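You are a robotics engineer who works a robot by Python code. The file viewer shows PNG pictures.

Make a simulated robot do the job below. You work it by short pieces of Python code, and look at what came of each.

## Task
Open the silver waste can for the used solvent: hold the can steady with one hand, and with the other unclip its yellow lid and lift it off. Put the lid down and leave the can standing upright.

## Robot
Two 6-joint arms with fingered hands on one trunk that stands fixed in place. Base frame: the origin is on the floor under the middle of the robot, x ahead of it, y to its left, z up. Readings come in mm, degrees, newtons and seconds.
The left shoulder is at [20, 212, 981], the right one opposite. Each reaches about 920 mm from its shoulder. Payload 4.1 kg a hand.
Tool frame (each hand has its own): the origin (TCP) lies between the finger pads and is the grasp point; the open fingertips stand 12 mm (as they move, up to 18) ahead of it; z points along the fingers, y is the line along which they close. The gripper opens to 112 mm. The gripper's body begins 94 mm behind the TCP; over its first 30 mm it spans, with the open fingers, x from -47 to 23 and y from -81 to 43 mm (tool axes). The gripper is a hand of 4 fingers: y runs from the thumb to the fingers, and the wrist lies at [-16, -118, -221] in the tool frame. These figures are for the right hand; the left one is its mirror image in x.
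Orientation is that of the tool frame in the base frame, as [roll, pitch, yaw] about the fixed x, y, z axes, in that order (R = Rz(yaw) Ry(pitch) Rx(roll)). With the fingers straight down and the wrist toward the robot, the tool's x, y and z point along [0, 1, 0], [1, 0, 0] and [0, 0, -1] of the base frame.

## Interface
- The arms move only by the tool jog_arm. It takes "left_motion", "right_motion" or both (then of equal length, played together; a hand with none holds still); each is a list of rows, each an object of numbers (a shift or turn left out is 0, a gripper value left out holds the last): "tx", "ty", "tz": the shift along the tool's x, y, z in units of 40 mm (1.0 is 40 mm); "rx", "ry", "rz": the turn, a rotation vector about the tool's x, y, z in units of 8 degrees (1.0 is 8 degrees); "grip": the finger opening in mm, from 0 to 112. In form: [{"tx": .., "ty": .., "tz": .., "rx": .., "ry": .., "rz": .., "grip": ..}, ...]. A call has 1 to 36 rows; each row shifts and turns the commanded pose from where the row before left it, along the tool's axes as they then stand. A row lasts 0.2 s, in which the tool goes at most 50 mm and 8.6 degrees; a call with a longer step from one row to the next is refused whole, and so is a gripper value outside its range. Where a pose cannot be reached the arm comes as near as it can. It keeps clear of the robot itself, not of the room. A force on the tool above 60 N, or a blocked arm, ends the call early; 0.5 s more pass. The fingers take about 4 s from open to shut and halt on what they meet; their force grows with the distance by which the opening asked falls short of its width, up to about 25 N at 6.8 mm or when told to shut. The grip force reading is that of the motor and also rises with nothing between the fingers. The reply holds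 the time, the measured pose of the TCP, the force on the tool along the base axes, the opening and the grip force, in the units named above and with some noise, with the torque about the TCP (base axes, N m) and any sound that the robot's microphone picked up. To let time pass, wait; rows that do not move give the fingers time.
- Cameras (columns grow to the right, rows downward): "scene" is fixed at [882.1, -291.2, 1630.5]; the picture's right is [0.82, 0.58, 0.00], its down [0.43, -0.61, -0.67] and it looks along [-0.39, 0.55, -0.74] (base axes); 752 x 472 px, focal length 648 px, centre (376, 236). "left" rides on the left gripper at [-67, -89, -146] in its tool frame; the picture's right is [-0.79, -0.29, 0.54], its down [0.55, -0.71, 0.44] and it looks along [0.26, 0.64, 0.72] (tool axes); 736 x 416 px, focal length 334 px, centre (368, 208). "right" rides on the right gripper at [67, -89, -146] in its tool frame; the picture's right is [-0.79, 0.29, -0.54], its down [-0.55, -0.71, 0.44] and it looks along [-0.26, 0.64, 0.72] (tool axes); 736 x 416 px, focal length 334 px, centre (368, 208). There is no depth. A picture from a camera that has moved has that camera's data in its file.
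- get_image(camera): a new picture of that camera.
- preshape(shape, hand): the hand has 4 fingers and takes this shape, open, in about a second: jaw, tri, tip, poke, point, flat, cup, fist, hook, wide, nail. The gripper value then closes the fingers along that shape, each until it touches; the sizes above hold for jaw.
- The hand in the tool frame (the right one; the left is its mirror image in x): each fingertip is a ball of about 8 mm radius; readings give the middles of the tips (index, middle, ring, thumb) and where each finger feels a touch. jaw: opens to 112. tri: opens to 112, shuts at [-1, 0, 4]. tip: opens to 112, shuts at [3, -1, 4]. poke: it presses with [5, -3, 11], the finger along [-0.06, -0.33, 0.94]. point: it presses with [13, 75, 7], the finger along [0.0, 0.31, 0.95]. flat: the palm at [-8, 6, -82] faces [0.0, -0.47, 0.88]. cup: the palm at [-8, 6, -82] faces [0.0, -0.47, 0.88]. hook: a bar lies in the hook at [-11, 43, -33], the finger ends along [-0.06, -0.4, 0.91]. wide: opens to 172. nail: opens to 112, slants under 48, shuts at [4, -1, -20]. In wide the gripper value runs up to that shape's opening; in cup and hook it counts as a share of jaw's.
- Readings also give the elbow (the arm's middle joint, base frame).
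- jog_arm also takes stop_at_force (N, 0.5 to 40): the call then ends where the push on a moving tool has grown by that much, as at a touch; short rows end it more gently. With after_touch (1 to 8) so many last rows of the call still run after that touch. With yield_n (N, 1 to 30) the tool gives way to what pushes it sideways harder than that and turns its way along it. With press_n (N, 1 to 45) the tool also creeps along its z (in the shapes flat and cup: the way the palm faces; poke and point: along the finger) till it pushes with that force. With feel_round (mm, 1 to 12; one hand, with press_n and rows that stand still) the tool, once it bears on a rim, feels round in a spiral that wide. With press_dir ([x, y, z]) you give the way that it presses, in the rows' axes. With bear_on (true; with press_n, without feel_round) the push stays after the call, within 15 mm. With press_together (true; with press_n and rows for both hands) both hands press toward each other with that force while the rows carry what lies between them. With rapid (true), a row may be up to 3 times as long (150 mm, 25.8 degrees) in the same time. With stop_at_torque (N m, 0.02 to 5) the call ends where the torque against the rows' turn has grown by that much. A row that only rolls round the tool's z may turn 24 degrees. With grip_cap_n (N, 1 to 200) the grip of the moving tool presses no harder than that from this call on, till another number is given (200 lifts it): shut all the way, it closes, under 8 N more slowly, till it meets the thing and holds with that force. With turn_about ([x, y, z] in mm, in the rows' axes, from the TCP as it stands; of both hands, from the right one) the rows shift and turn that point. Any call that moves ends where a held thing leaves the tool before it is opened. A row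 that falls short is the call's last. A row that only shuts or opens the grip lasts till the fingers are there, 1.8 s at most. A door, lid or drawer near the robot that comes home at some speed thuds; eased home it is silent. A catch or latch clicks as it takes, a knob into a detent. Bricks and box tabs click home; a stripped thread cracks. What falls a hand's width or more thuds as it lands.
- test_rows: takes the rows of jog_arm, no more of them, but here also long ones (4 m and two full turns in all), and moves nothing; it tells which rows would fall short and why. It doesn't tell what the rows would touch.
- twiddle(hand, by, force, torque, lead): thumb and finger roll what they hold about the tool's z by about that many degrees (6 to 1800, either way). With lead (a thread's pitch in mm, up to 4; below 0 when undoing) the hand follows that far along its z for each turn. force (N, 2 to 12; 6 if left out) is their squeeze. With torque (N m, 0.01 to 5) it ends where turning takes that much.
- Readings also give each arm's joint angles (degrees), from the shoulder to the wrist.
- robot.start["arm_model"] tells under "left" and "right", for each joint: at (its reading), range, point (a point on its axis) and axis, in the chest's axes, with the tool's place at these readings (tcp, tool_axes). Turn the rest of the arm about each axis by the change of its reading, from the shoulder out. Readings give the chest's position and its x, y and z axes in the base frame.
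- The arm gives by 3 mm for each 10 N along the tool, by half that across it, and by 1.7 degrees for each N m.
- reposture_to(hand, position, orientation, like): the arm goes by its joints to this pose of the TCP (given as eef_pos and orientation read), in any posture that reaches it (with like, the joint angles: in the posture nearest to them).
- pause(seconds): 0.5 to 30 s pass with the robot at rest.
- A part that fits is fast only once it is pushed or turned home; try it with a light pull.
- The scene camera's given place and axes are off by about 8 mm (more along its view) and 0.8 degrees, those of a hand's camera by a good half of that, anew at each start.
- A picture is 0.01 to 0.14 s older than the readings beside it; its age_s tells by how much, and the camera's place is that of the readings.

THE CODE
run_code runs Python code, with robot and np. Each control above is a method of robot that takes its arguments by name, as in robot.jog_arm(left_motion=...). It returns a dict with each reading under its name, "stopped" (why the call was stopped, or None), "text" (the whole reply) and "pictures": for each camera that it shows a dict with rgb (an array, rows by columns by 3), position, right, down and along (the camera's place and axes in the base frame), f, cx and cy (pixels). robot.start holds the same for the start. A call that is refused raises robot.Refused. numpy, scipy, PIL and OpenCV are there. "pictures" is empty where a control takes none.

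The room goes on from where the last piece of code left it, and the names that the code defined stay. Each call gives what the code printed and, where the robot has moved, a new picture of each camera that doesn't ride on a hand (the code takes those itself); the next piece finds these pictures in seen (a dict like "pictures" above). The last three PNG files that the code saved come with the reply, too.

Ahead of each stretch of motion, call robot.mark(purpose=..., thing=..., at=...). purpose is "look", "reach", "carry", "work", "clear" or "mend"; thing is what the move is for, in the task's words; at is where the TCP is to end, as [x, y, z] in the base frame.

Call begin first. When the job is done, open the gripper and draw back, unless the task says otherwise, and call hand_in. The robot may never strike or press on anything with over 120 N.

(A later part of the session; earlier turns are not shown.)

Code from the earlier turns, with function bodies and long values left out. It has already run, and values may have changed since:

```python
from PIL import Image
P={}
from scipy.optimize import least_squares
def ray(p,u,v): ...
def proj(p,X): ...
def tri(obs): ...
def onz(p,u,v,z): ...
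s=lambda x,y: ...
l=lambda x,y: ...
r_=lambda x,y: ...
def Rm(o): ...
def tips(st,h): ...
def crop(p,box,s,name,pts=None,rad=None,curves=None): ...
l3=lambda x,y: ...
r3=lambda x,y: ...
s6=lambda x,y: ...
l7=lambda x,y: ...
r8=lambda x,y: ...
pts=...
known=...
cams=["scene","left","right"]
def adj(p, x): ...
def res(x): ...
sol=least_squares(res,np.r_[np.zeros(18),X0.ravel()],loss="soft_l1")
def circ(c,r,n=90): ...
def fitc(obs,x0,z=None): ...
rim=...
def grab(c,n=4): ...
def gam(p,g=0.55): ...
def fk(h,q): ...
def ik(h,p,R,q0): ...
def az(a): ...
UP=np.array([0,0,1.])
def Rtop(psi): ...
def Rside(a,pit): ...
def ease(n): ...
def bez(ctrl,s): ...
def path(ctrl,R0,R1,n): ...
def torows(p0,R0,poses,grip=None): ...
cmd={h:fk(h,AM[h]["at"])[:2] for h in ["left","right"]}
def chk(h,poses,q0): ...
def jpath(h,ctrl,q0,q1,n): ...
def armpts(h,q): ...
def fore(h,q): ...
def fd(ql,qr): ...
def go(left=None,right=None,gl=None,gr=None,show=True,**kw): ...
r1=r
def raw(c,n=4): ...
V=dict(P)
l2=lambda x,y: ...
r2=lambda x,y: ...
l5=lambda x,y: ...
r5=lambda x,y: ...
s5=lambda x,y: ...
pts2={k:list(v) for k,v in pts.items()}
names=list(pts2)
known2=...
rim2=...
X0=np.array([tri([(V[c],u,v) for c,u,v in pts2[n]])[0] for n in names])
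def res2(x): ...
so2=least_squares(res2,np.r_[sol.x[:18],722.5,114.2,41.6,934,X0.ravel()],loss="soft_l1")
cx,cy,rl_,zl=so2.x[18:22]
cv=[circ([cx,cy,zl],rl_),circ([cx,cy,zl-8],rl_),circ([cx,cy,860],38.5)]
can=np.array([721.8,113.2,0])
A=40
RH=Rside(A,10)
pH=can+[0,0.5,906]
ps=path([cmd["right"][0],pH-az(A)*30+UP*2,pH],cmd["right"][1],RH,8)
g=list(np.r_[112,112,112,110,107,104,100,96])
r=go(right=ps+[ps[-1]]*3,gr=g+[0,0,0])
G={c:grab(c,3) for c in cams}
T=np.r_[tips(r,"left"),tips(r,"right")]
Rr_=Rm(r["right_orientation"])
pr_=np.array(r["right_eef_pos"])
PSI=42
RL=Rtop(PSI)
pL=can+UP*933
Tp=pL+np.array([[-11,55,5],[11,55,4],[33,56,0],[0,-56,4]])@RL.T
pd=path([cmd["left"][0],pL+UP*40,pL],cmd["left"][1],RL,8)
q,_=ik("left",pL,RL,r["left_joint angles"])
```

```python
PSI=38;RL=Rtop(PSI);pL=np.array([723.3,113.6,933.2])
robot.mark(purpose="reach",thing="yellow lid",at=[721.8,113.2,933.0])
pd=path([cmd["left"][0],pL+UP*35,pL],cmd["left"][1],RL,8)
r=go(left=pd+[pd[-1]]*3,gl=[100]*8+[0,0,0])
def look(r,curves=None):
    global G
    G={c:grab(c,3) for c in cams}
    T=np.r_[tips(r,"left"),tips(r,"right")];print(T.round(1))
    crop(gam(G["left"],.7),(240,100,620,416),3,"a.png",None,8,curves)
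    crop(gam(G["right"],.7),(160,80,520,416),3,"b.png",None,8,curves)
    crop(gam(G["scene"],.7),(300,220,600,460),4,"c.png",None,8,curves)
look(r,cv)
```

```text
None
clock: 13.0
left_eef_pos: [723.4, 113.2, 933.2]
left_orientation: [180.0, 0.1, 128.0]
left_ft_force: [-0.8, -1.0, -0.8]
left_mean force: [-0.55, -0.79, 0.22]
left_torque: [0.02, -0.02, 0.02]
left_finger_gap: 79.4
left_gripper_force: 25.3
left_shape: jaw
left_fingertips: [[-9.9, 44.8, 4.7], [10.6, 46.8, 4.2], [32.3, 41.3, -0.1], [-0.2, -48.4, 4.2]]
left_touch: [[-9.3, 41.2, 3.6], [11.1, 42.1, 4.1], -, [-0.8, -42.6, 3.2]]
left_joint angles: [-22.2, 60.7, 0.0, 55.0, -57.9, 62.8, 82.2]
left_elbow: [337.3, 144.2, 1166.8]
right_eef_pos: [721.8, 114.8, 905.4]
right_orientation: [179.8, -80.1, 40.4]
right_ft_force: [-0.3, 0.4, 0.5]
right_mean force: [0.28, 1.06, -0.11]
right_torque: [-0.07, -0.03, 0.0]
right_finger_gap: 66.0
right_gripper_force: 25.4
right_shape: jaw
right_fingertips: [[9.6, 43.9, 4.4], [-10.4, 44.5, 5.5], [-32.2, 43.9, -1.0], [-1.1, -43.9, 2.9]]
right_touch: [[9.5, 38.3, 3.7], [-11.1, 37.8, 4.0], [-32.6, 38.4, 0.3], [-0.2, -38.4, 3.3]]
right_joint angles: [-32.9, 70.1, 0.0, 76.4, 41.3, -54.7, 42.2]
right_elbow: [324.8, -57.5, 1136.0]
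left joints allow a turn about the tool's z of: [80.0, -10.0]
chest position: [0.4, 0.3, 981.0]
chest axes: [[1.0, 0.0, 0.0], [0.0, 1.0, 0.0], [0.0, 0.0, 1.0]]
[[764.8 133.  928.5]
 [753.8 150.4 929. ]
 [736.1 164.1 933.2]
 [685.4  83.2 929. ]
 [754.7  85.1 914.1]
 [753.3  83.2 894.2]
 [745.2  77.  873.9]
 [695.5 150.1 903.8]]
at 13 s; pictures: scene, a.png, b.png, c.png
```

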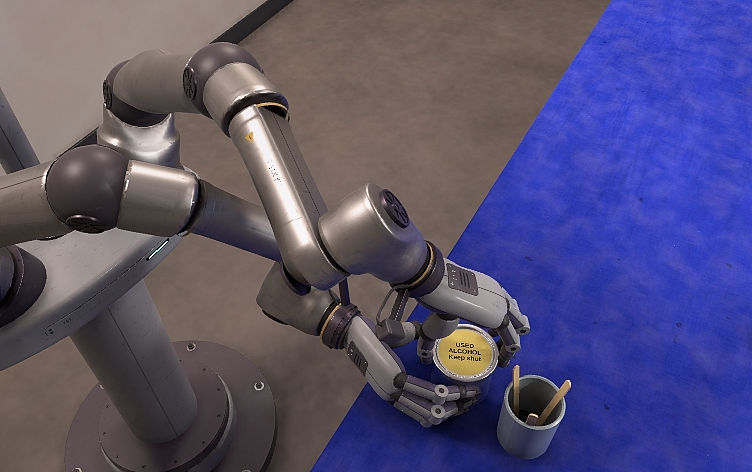

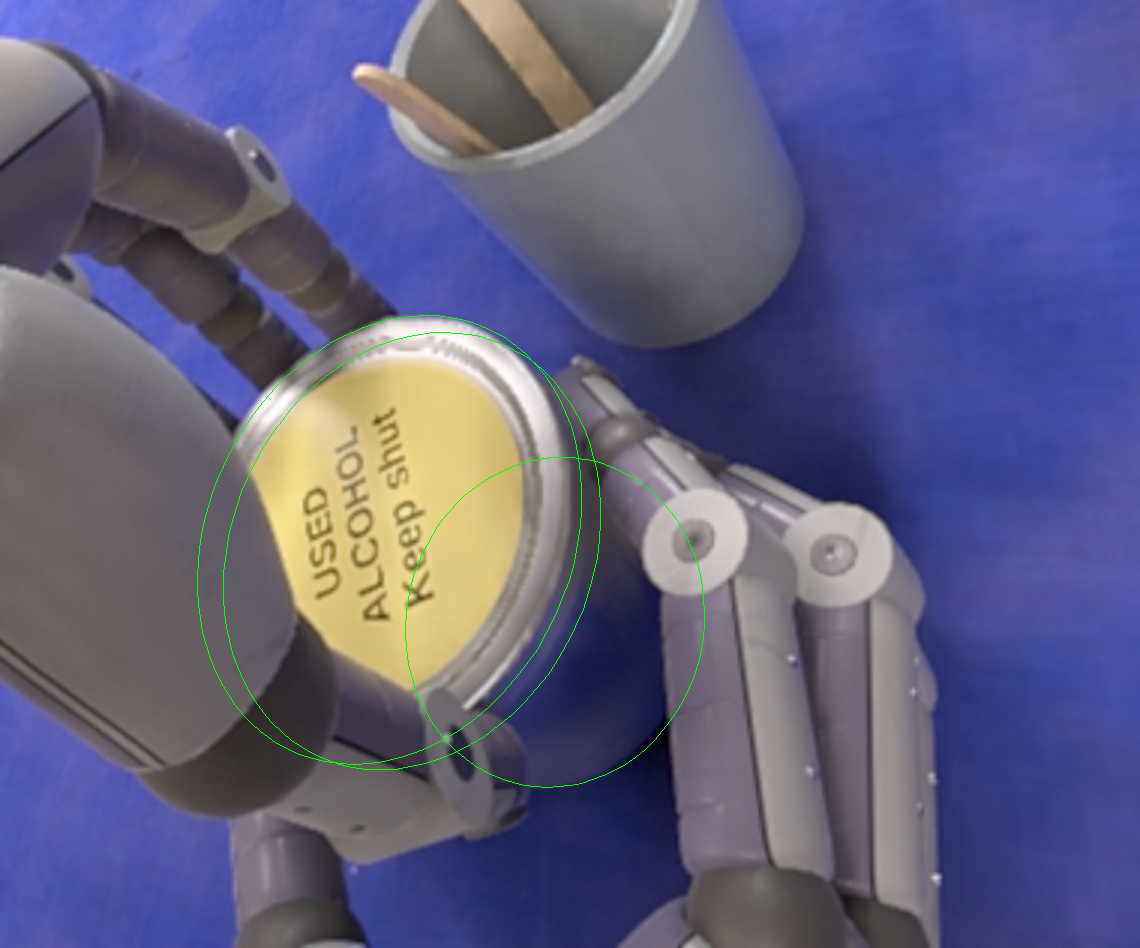

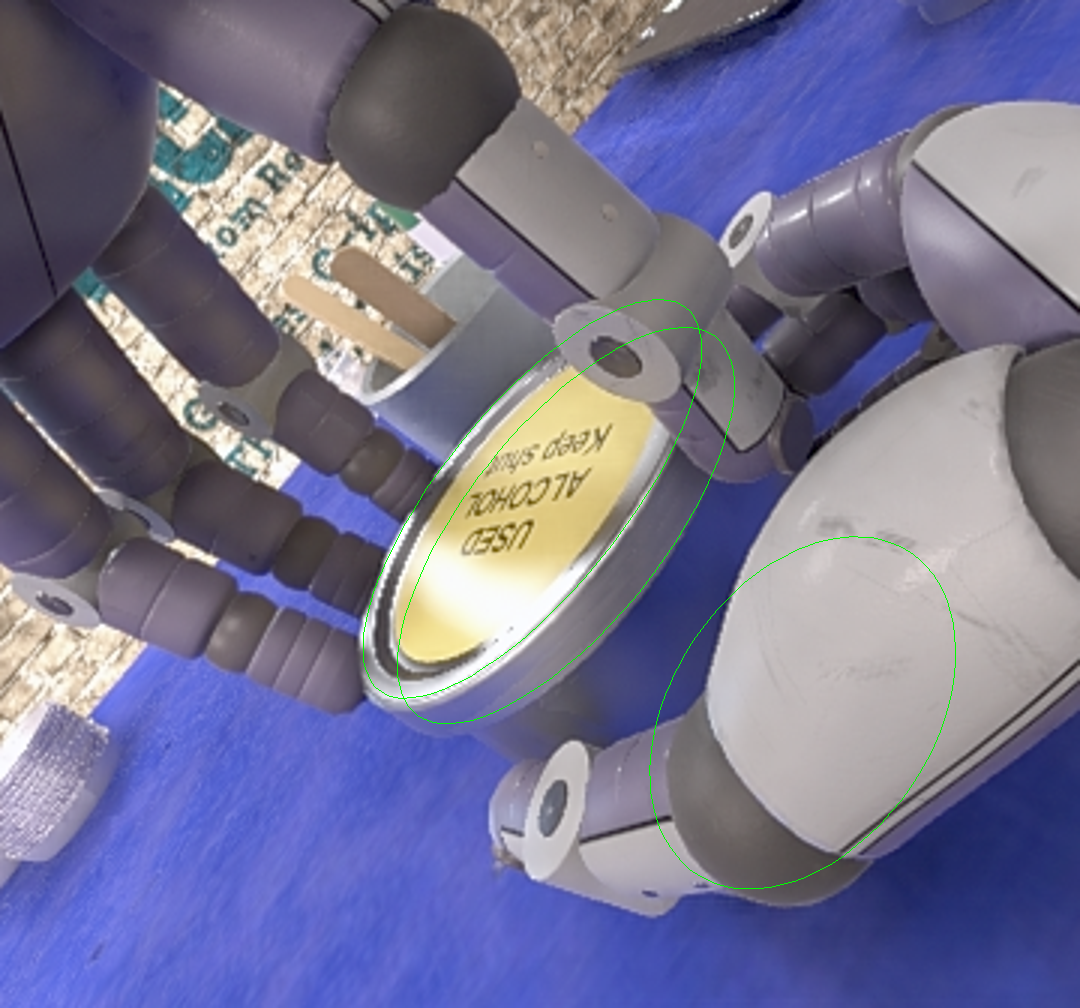

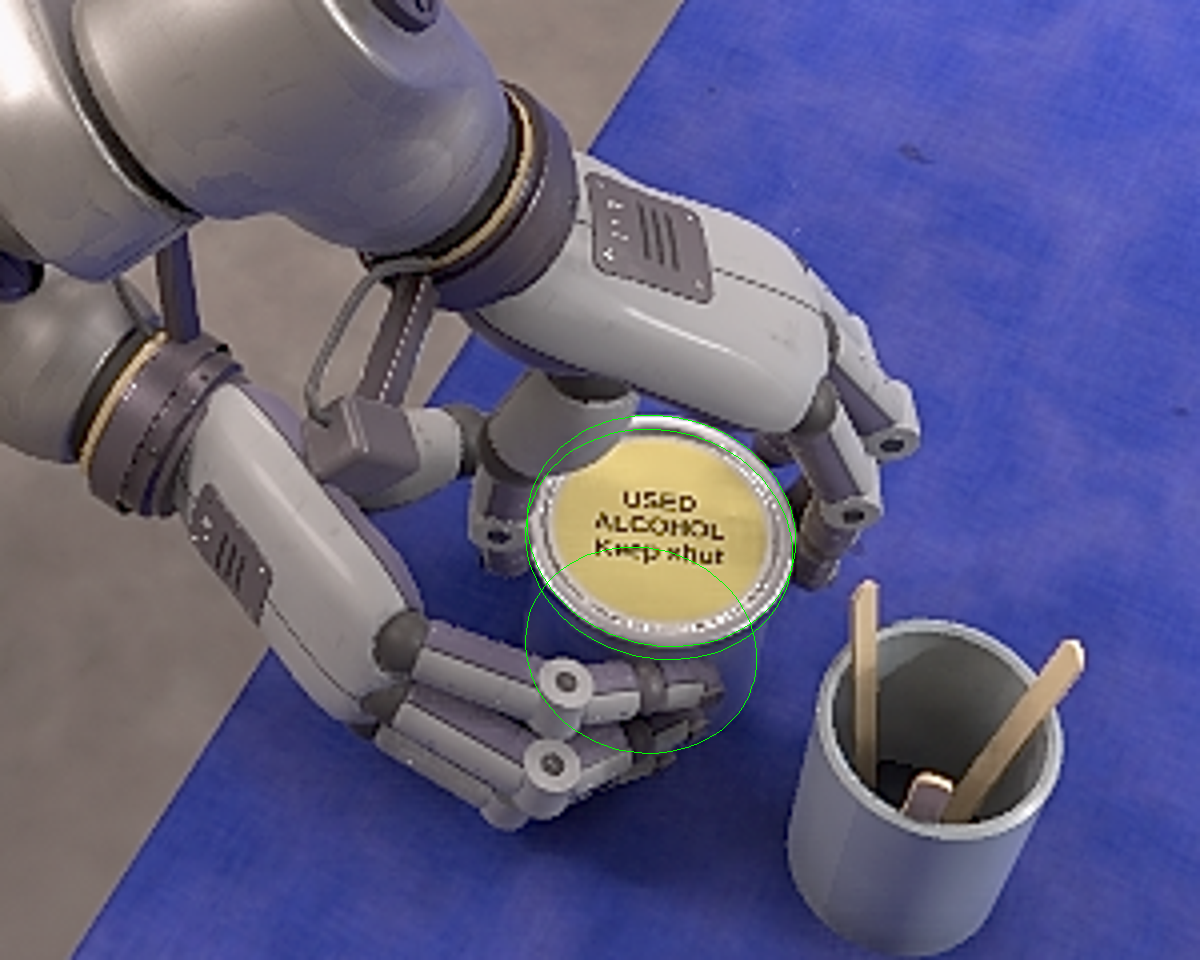

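```python
robot.mark(purpose="work",thing="yellow lid",at=[723.3,113.6,957.0])
n=12
pu=[(pL+UP*2*(i+1),RL) for i in range(n)]
ph=[(pH-UP*min(1.2,0.4*(i+1)),RH) for i in range(n)]
r=go(left=pu,right=ph,stop_at_force=35)
look(r,cv)
```

```text
None
clock: 15.7
left_eef_pos: [723.0, 113.9, 957.7]
left_orientation: [180.0, 0.1, 128.0]
left_ft_force: [0.1, 0.5, 0.8]
left_torque: [0.01, -0.01, -0.05]
left_finger_gap: 79.7
left_gripper_force: 25.0
left_shape: jaw
left_fingertips: [[-9.9, 44.8, 4.7], [11.3, 46.9, 5.2], [32.3, 40.3, 0.0], [-0.2, -48.4, 4.2]]
left_touch: [[-9.3, 41.1, 3.6], [11.7, 42.3, 4.0], -, [-0.2, -42.1, 3.7]]
left_joint angles: [-23.0, 60.8, 0.0, 50.2, -55.9, 66.0, 78.3]
left_elbow: [335.7, 138.8, 1167.7]
right_eef_pos: [722.0, 114.3, 905.3]
right_orientation: [-179.9, -80.2, 39.9]
right_ft_force: [0.1, -0.9, 1.2]
right_torque: [-0.04, 0.01, 0.0]
right_finger_gap: 65.6
right_gripper_force: 25.0
right_shape: jaw
right_fingertips: [[9.3, 43.5, 3.8], [-11.4, 43.2, 3.9], [-32.0, 44.5, 1.1], [-1.1, -43.9, 2.9]]
right_touch: [[10.8, 38.0, 4.5], [-11.0, 37.1, 4.9], [-32.1, 37.9, 0.4], [0.0, -39.1, 2.8]]
right_joint angles: [-32.8, 70.1, 0.0, 76.4, 41.3, -54.7, 42.2]
right_elbow: [323.8, -59.8, 1134.9]
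left joints allow a turn about the tool's z of: [80.0, -10.0]
right joints allow a turn about the tool's z of: [40.0, -260.0]
chest position: [0.3, 0.3, 981.0]
chest axes: [[1.0, 0.0, 0.0001], [0.0, 1.0, 0.0], [-0.0001, 0.0, 1.0]]
heard: pop
[[764.4 133.7 953. ]
 [753.  151.7 952.5]
 [734.9 164.2 957.6]
 [685.   83.9 953.5]
 [754.   84.4 913.8]
 [751.2  82.4 893.4]
 [747.3  77.4 873.6]
 [695.8 149.6 903.7]]
at 16 s; pictures: scene, a.png, b.png, c.png
```

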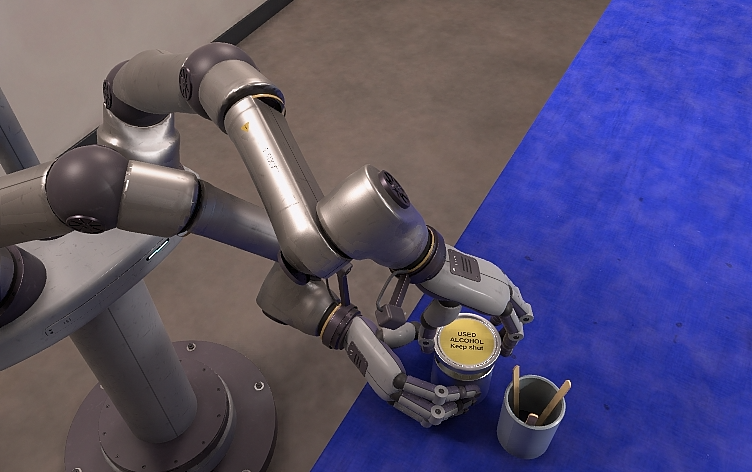

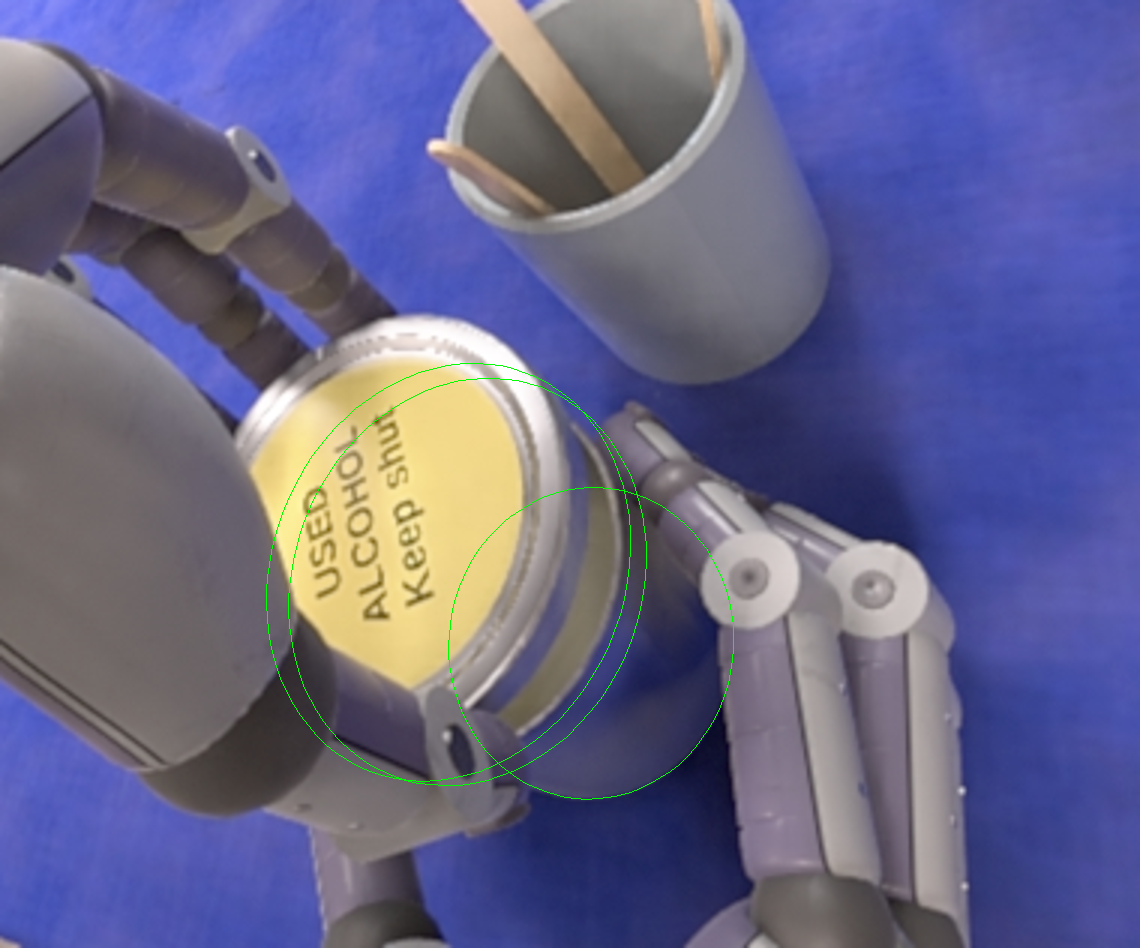

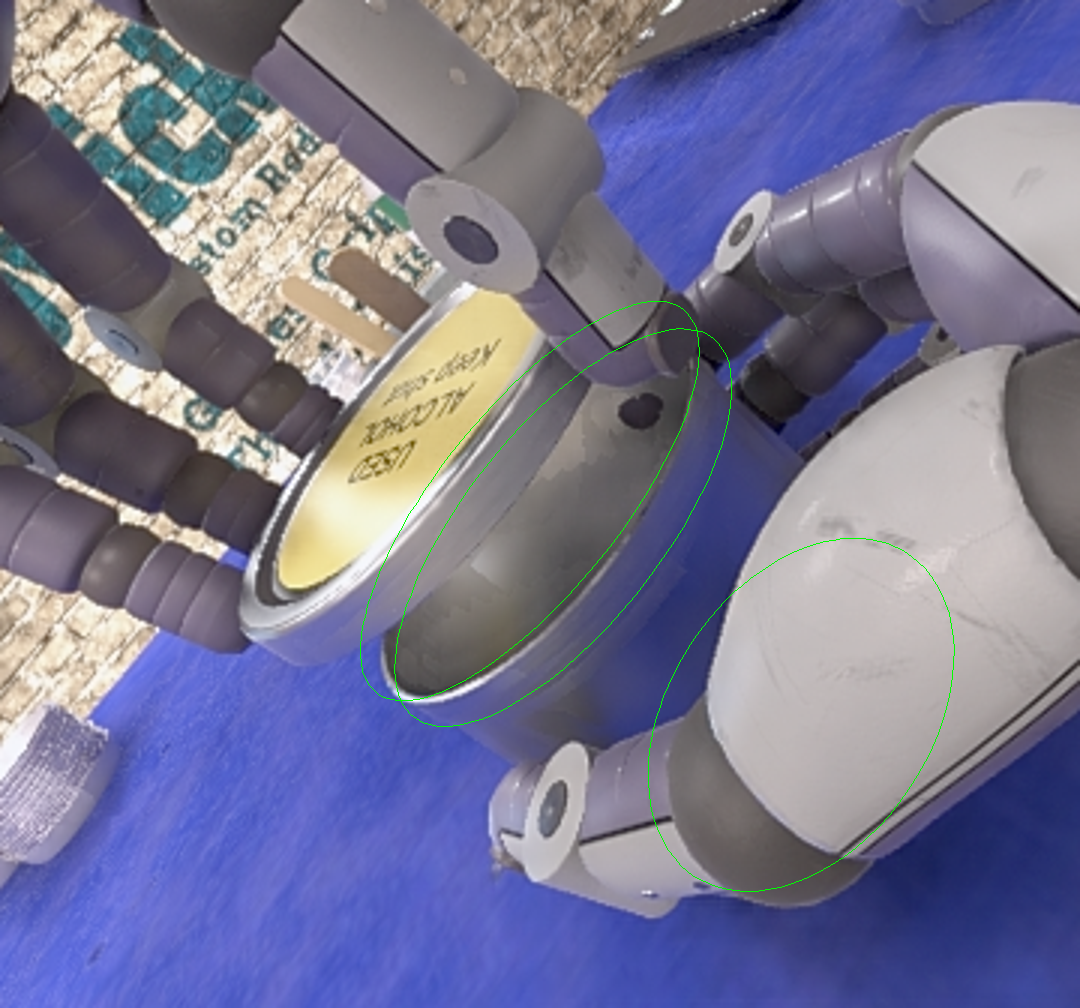

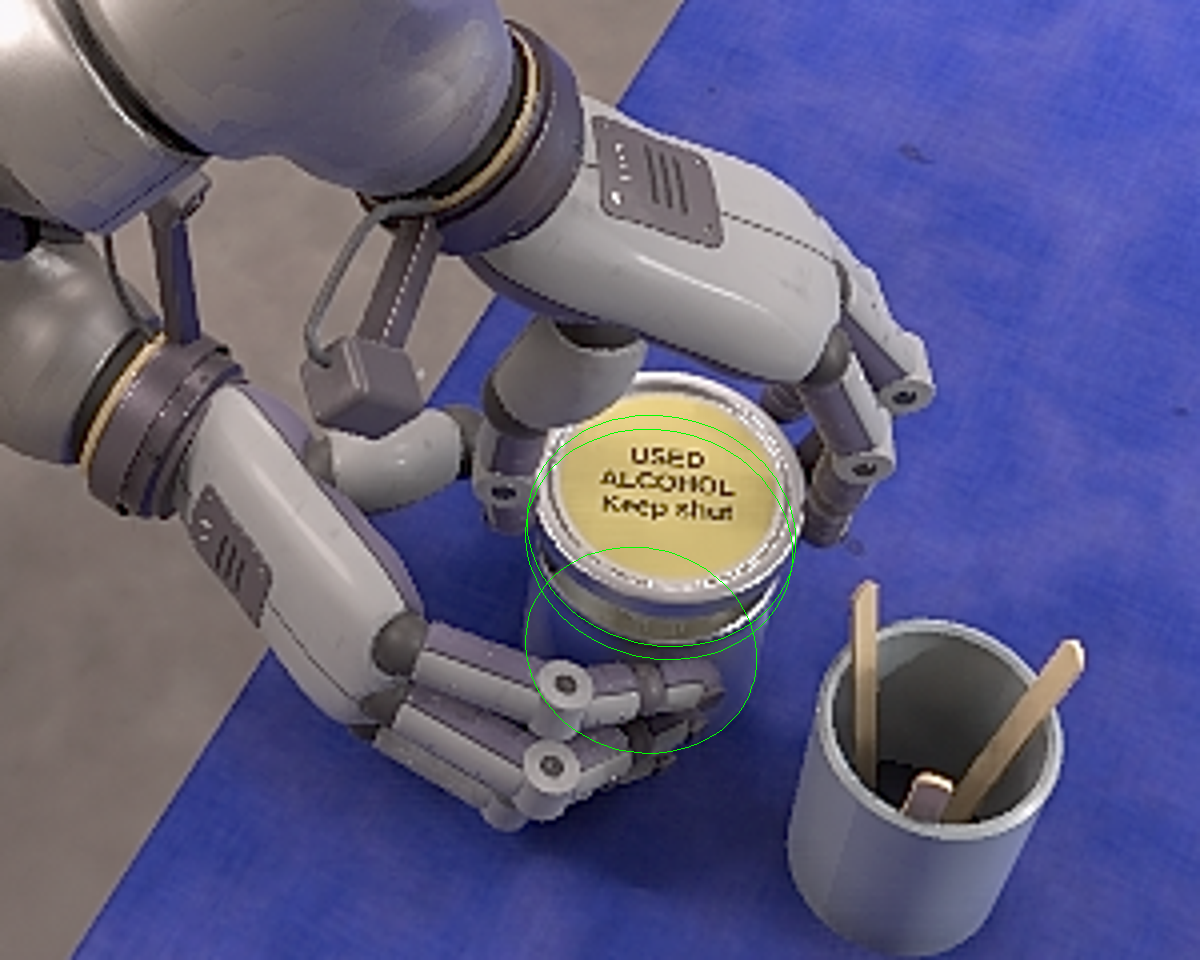

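```python
dst=np.array([715.,262.,881.]);RD=Rtop(20)
robot.mark(purpose="carry",thing="yellow lid",at=[715.,262.,872.])
p0=cmd["left"][0]
pc=path([p0,p0+[0,15,35],dst+[0,0,125],dst],cmd["left"][1],RD,13)
for p,R in pc:print(p.round(0),round(np.linalg.norm((p-can)[:2])))
r=go(left=pc,show=False);print(r["stopped"],r["left_eef_pos"],r["left_finger_gap"],r["left_ft_force"])
if not r["stopped"]:
    r=go(left=[(dst-UP*1.5*(i+1),RD) for i in range(9)],stop_at_force=3)
look(r)
```

```text
[723. 115. 960.] 3
[723. 120. 966.] 7
[723. 129. 972.] 16
[722. 142. 977.] 29
[721. 161. 981.] 48
[720. 182. 981.] 69
[718. 204. 976.] 91
[717. 225. 965.] 112
[716. 241. 950.] 128
[716. 253. 931.] 140
[715. 259. 910.] 146
[715. 262. 893.] 149
[715. 262. 881.] 149
None [714.8, 261.8, 880.3] 79.7 [0.9, -0.2, 0.5]
stopped in row 8 (left hand): the force on the tool changed by as much as was asked; the commanded pose now lies on the row's line, as far along as the tool got
clock: 20.8
left_eef_pos: [714.8, 261.9, 873.1]
left_orientation: [-180.0, -0.1, 110.1]
left_ft_force: [-0.1, 1.2, 0.7]
left_torque: [0.0, 0.02, -0.02]
left_finger_gap: 79.4
left_gripper_force: 24.6
left_shape: jaw
left_fingertips: [[-9.9, 44.8, 4.7], [11.3, 46.9, 5.2], [32.3, 40.3, 0.0], [-0.2, -48.4, 4.2]]
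left_touch: [[-8.8, 41.3, 4.1], [11.5, 41.5, 4.9], -, [0.4, -42.0, 3.8]]
left_joint angles: [-3.6, 48.1, 0.0, 81.6, -70.3, 32.4, 73.5]
left_elbow: [321.4, 271.4, 1192.3]
right_eef_pos: [721.9, 114.2, 905.4]
right_orientation: [-180.0, -80.1, 40.2]
right_ft_force: [1.1, -0.5, 1.5]
right_torque: [-0.02, -0.01, 0.0]
right_finger_gap: 65.7
right_gripper_force: 25.0
right_shape: jaw
right_fingertips: [[9.3, 43.5, 3.8], [-11.4, 43.2, 3.9], [-31.6, 44.0, 0.0], [-1.1, -43.9, 2.9]]
right_touch: [[9.8, 37.8, 4.2], [-11.4, 38.0, 3.2], [-32.6, 38.2, 0.0], [0.1, -38.3, 3.4]]
right_joint angles: [-32.8, 70.0, 0.0, 76.5, 41.3, -54.6, 42.2]
right_elbow: [325.4, -60.3, 1136.3]
left joints allow a turn about the tool's z of: [10.0, -50.0]
chest position: [0.4, 0.3, 981.0]
chest axes: [[1.0, 0.0, 0.0], [0.0, 1.0, 0.0], [0.0, 0.0, 1.0]]
stopped in row 8 (left hand): the force on the tool changed by as much as was asked; the commanded pose now lies on the row's line, as far along as the tool got
[[760.3 268.  868.4]
 [755.  288.6 867.9]
 [741.5 306.1 873.2]
 [669.4 245.1 868.9]
 [754.1  84.4 913.9]
 [751.2  82.4 893.5]
 [746.2  77.1 874.3]
 [695.6 149.5 903.8]]
at 21 s; pictures: scene, a.png, b.png, c.png
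```

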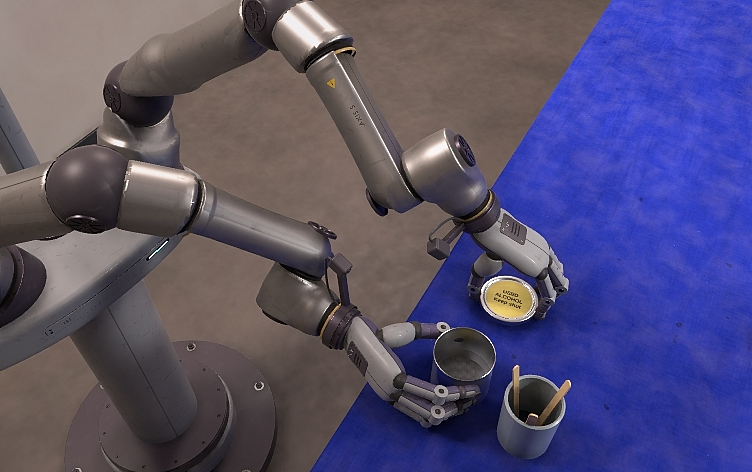

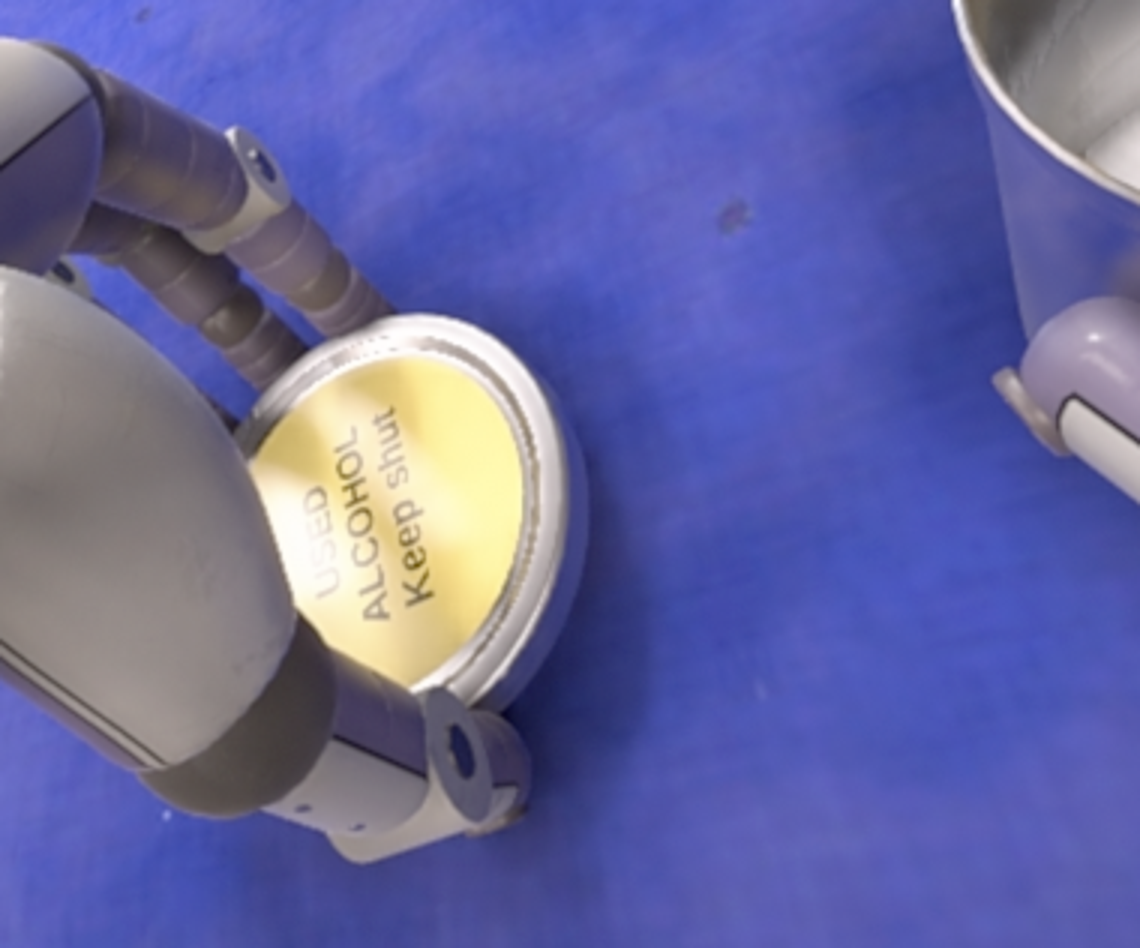

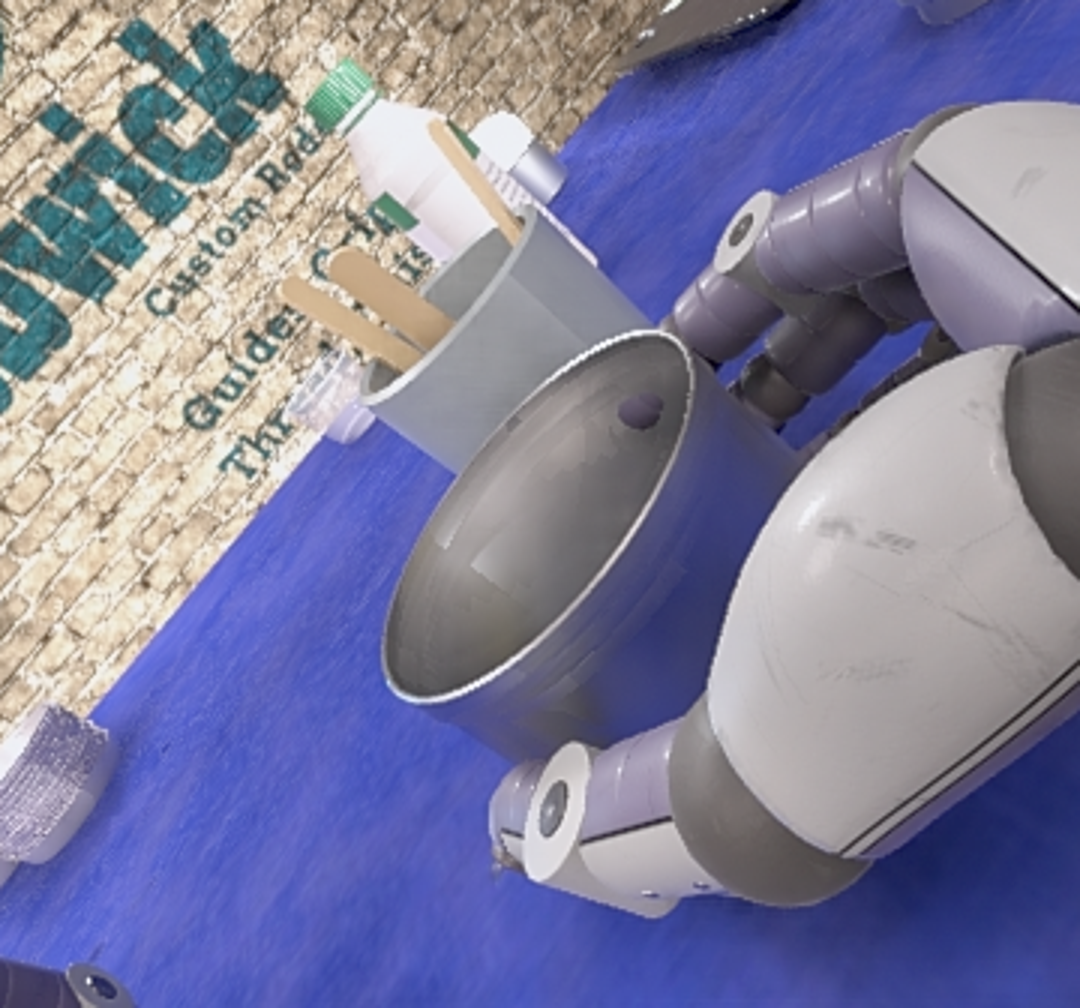

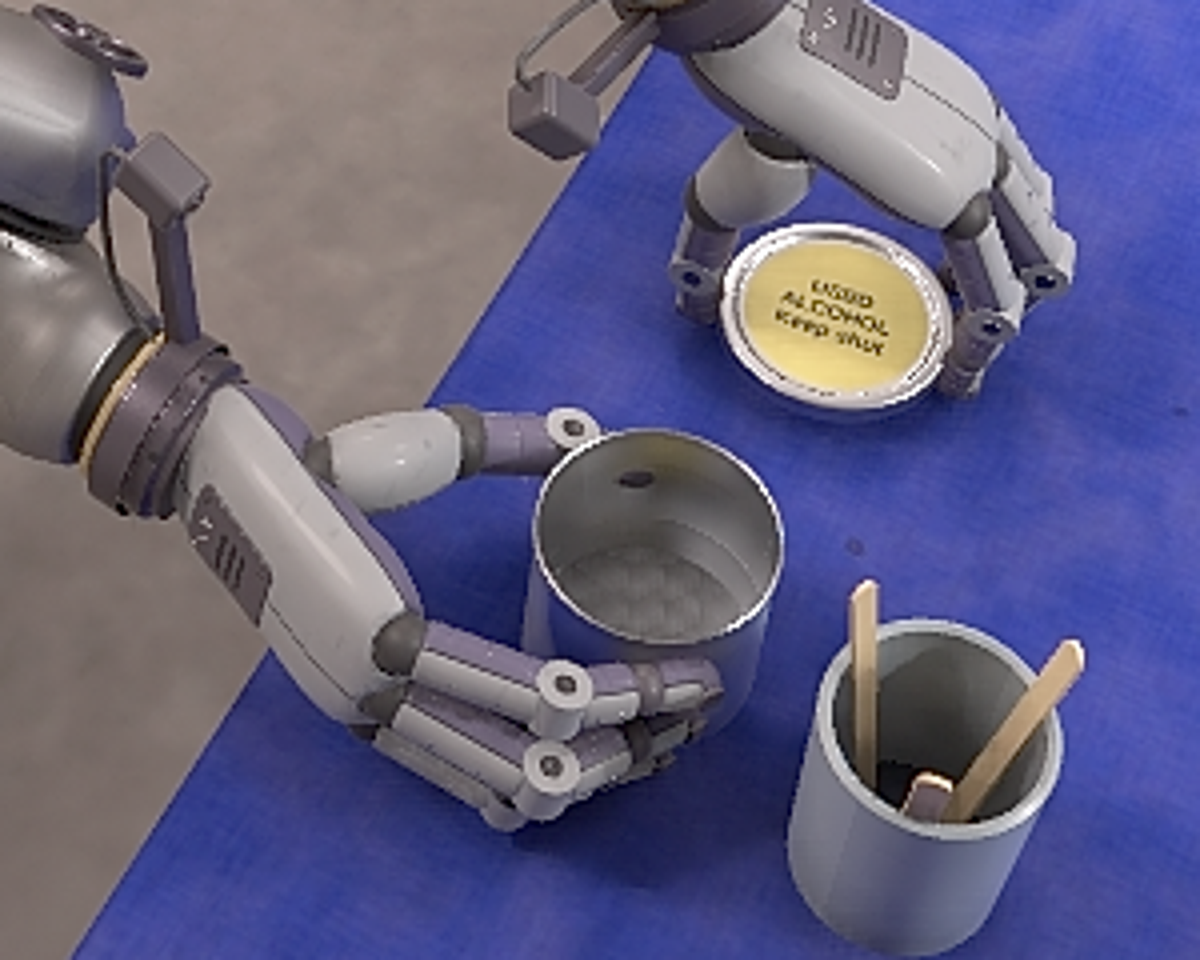

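```python
pl_,Rl_=cmd["left"];pr_,Rr_=cmd["right"]
eL=pl_+[-70,20,150];eR=pr_-az(A)*150+UP*70
robot.mark(purpose="clear",thing="yellow lid and silver waste can",at=[float(v) for v in eL])
wl=path([pl_,pl_+UP*90,eL],Rl_,Rl_,10)
wr=path([pr_,pr_-az(A)*90+UP*10,eR],Rr_,Rr_,10)
print(robot.test_rows(left_motion=torows(pl_,Rl_,wl),right_motion=torows(pr_,Rr_,wr))["text"])
r=robot.jog_arm(left_motion=[{"grip":102}],right_motion=[{"grip":102}])
print(r["stopped"],r["text"])
if not r["stopped"] and r["left_finger_gap"]>94 and r["right_finger_gap"]>92:
    r=go(left=wl,right=wr,gl=112,gr=112)
G={c:grab(c,3) for c in cams}
cv=[circ([721.7,113.5,933],39.3),circ([721.7,113.5,860],39),circ([714,261.5,868.5],41.8)]
crop(gam(G["scene"],.7),(380,240,600,470),5,"c.png",None,8,cv)
Image.fromarray(G["left"]["rgb"]).resize((1472,832),Image.BICUBIC).save("left.png")
Image.fromarray(G["right"]["rgb"]).resize((1472,832),Image.BICUBIC).save("right.png")
```

```text
every row is in reach
left fingertips at the last pose, as now bent (base frame): [[690.0, 289.0, 1017.0], [685.0, 309.0, 1017.0], [671.0, 326.0, 1022.0], [600.0, 266.0, 1018.0]]
right fingertips at the last pose, as now bent (base frame): [[639.0, -13.0, 984.0], [636.0, -15.0, 963.0], [631.0, -20.0, 943.0], [581.0, 52.0, 974.0]]
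None clock: 22.1
left_eef_pos: [714.8, 261.8, 872.9]
left_orientation: [-180.0, 0.0, 110.1]
left_ft_force: [-0.5, 0.3, 0.1]
left_mean force: [-0.08, 0.16, 0.2]
left_torque: [-0.02, 0.02, -0.01]
left_finger_gap: 102.4
left_gripper_force: 0.0
left_shape: jaw
left_fingertips: [[-11.3, 58.5, 4.9], [10.6, 57.1, 4.6], [33.6, 59.4, 0.4], [0.5, -59.8, 3.3]]
left_joint angles: [-3.7, 48.1, 0.0, 81.6, -70.2, 32.4, 73.4]
left_elbow: [321.4, 271.4, 1192.3]
right_eef_pos: [721.9, 114.2, 905.2]
right_orientation: [-179.9, -80.1, 40.0]
right_ft_force: [-0.3, -0.2, -0.1]
right_mean force: [-0.09, 0.01, 0.37]
right_torque: [0.02, -0.01, 0.01]
right_finger_gap: 102.7
right_gripper_force: 0.0
right_shape: jaw
right_fingertips: [[10.6, 58.2, 3.9], [-11.1, 59.2, 3.4], [-33.5, 59.1, -0.3], [-0.4, -60.0, 3.2]]
right_joint angles: [-32.8, 70.1, 0.0, 76.5, 41.3, -54.7, 42.3]
right_elbow: [321.0, -60.6, 1137.8]
left joints allow a turn about the tool's z of: [10.0, -50.0]
right joints allow a turn about the tool's z of: [80.0, -260.0]
chest position: [0.4, 0.3, 981.0]
chest axes: [[1.0, 0.0, 0.0], [0.0, 1.0, 0.0], [0.0, 0.0, 1.0]]
None
clock: 24.6
left_eef_pos: [645.5, 284.4, 1022.1]
left_orientation: [-180.0, 0.0, 110.1]
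left_ft_force: [0.8, 0.2, 0.6]
left_torque: [-0.02, 0.01, 0.0]
left_finger_gap: 107.5
left_gripper_force: 0.1
left_shape: jaw
left_fingertips: [[-12.1, 62.7, 4.1], [10.7, 64.0, 4.2], [33.8, 64.4, -0.6], [0.1, -64.5, 1.8]]
left_joint angles: [-9.4, 30.1, 0.0, 85.0, -53.5, 43.6, 56.3]
left_elbow: [237.8, 284.4, 1277.9]
right_eef_pos: [605.7, 15.9, 976.2]
right_orientation: [-179.9, -80.1, 40.0]
right_ft_force: [-0.3, -0.9, 0.2]
right_torque: [0.01, -0.01, 0.06]
right_finger_gap: 107.7
right_gripper_force: 0.0
right_shape: jaw
right_fingertips: [[11.8, 62.8, 4.0], [-11.6, 64.8, 3.8], [-33.6, 63.4, 1.3], [-0.9, -64.5, 1.6]]
right_joint angles: [-34.1, 47.6, 0.0, 115.8, 36.9, -68.1, 53.9]
right_elbow: [265.3, -131.6, 1249.4]
left joints allow a turn about the tool's z of: [70.0, -70.0]
right joints allow a turn about the tool's z of: [60.0, -260.0]
chest position: [0.4, 0.3, 981.0]
chest axes: [[1.0, 0.0, 0.0], [0.0, 1.0, 0.0], [0.0, 0.0, 1.0]]
at 25 s; pictures: scene, c.png, left.png, right.png
```

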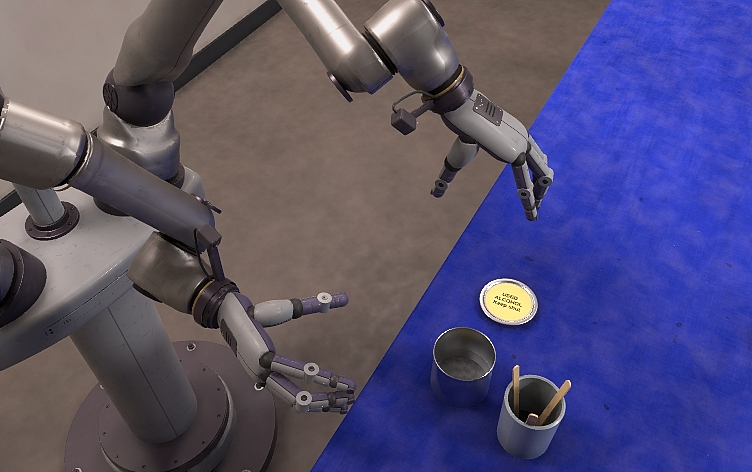

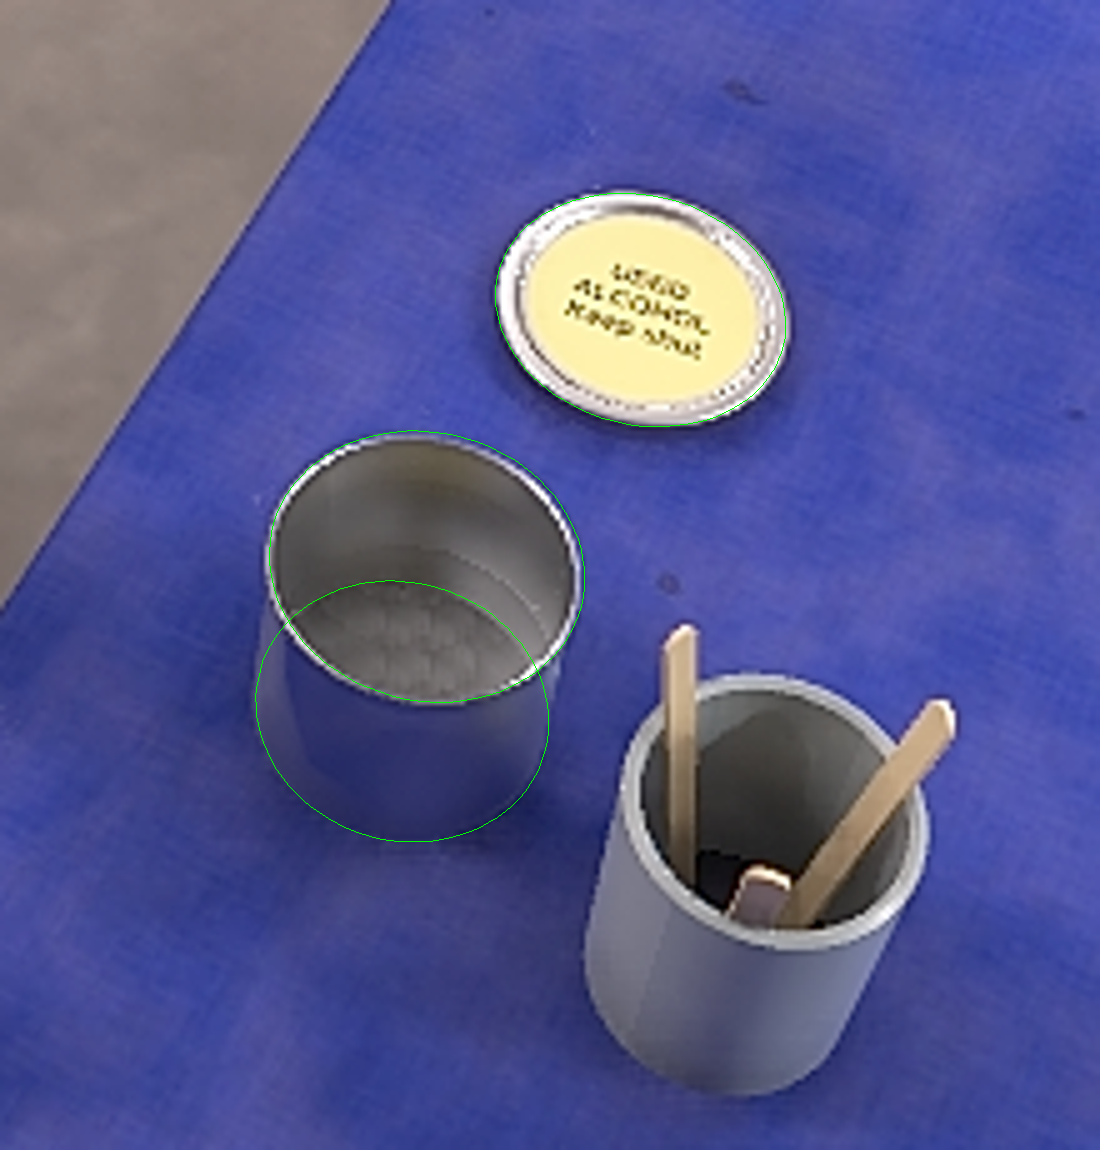

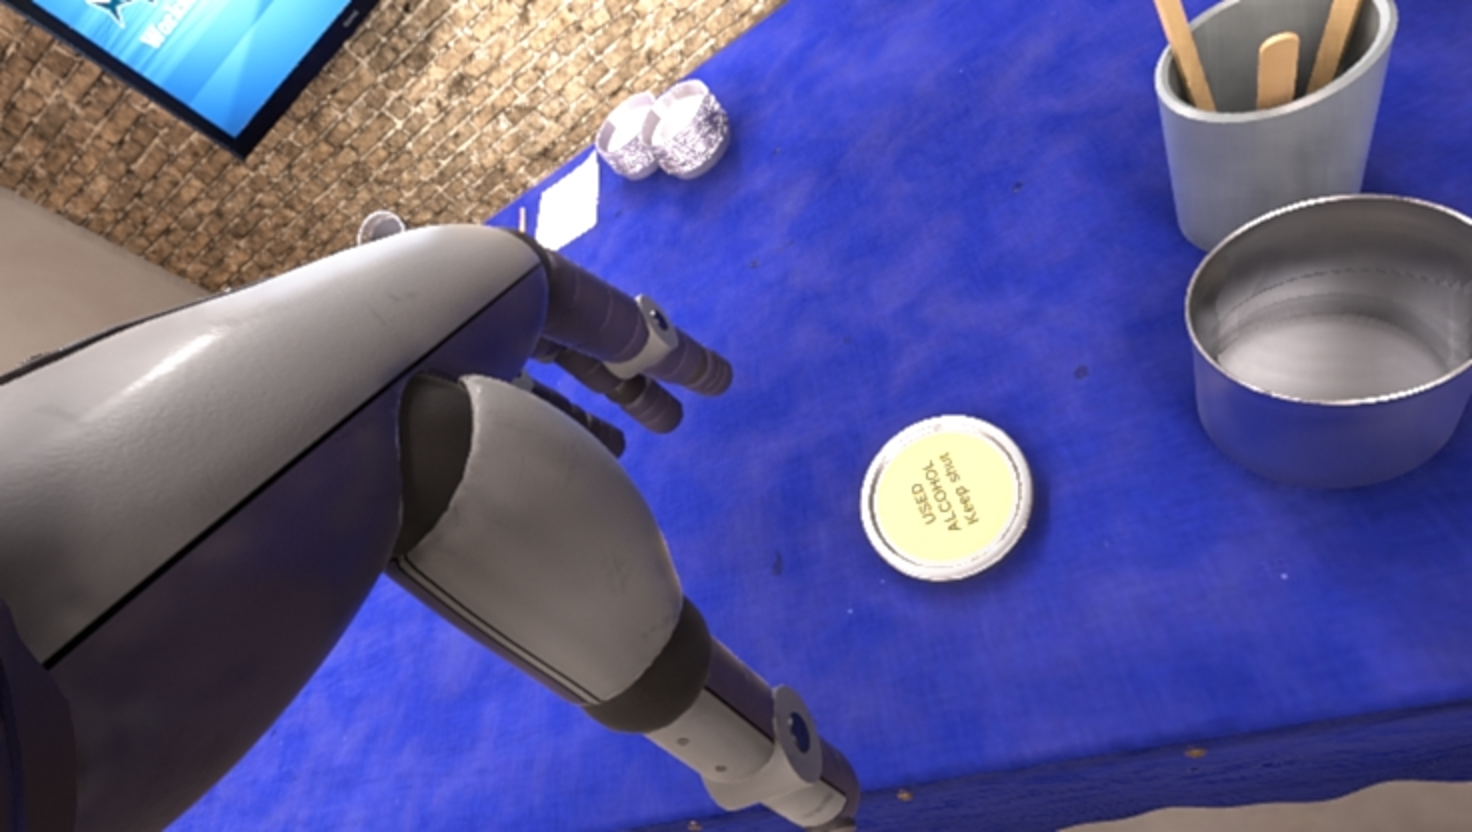

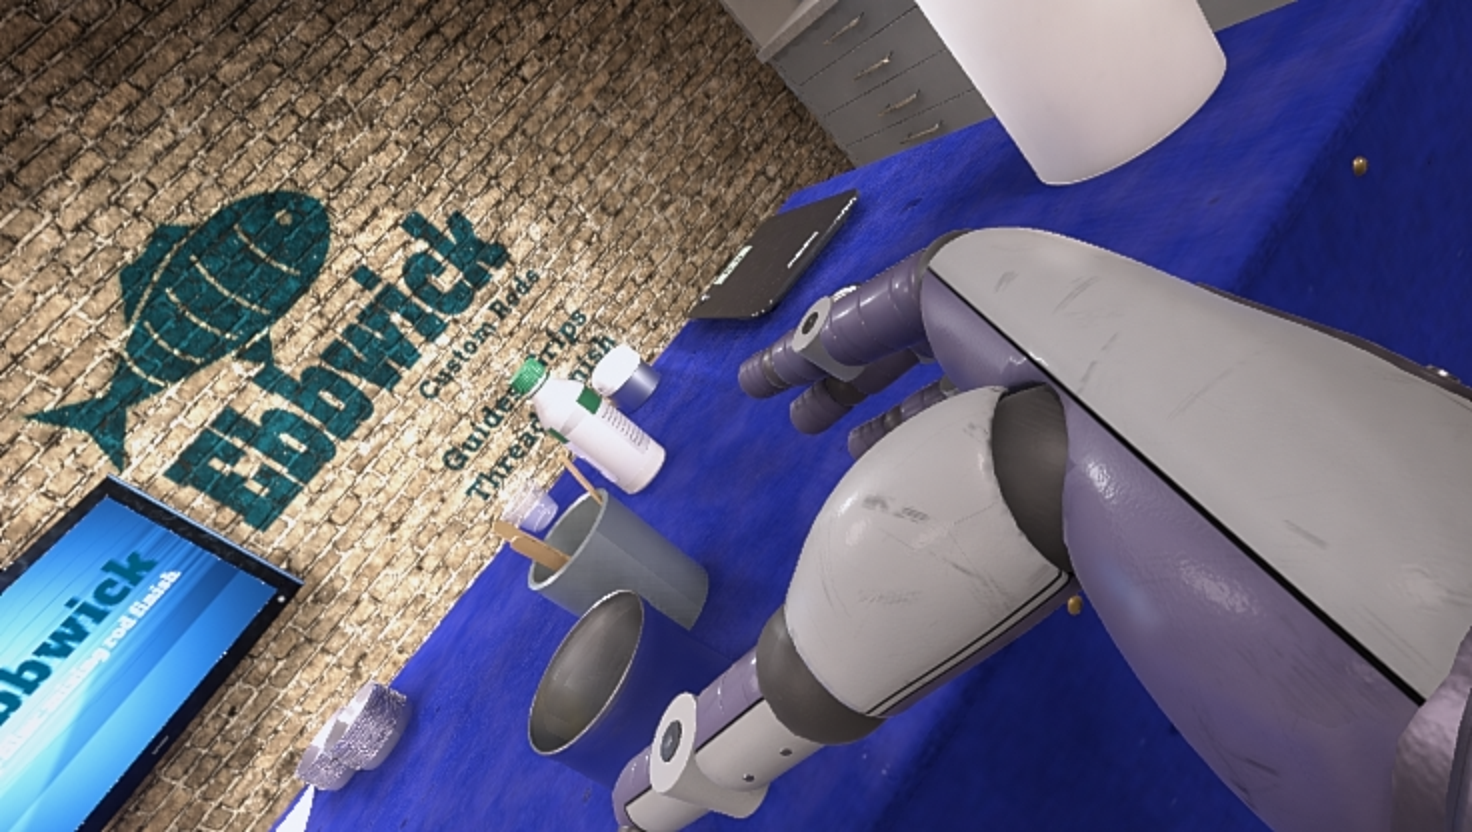

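Request:
hand_in()

```text
Handed in.
```

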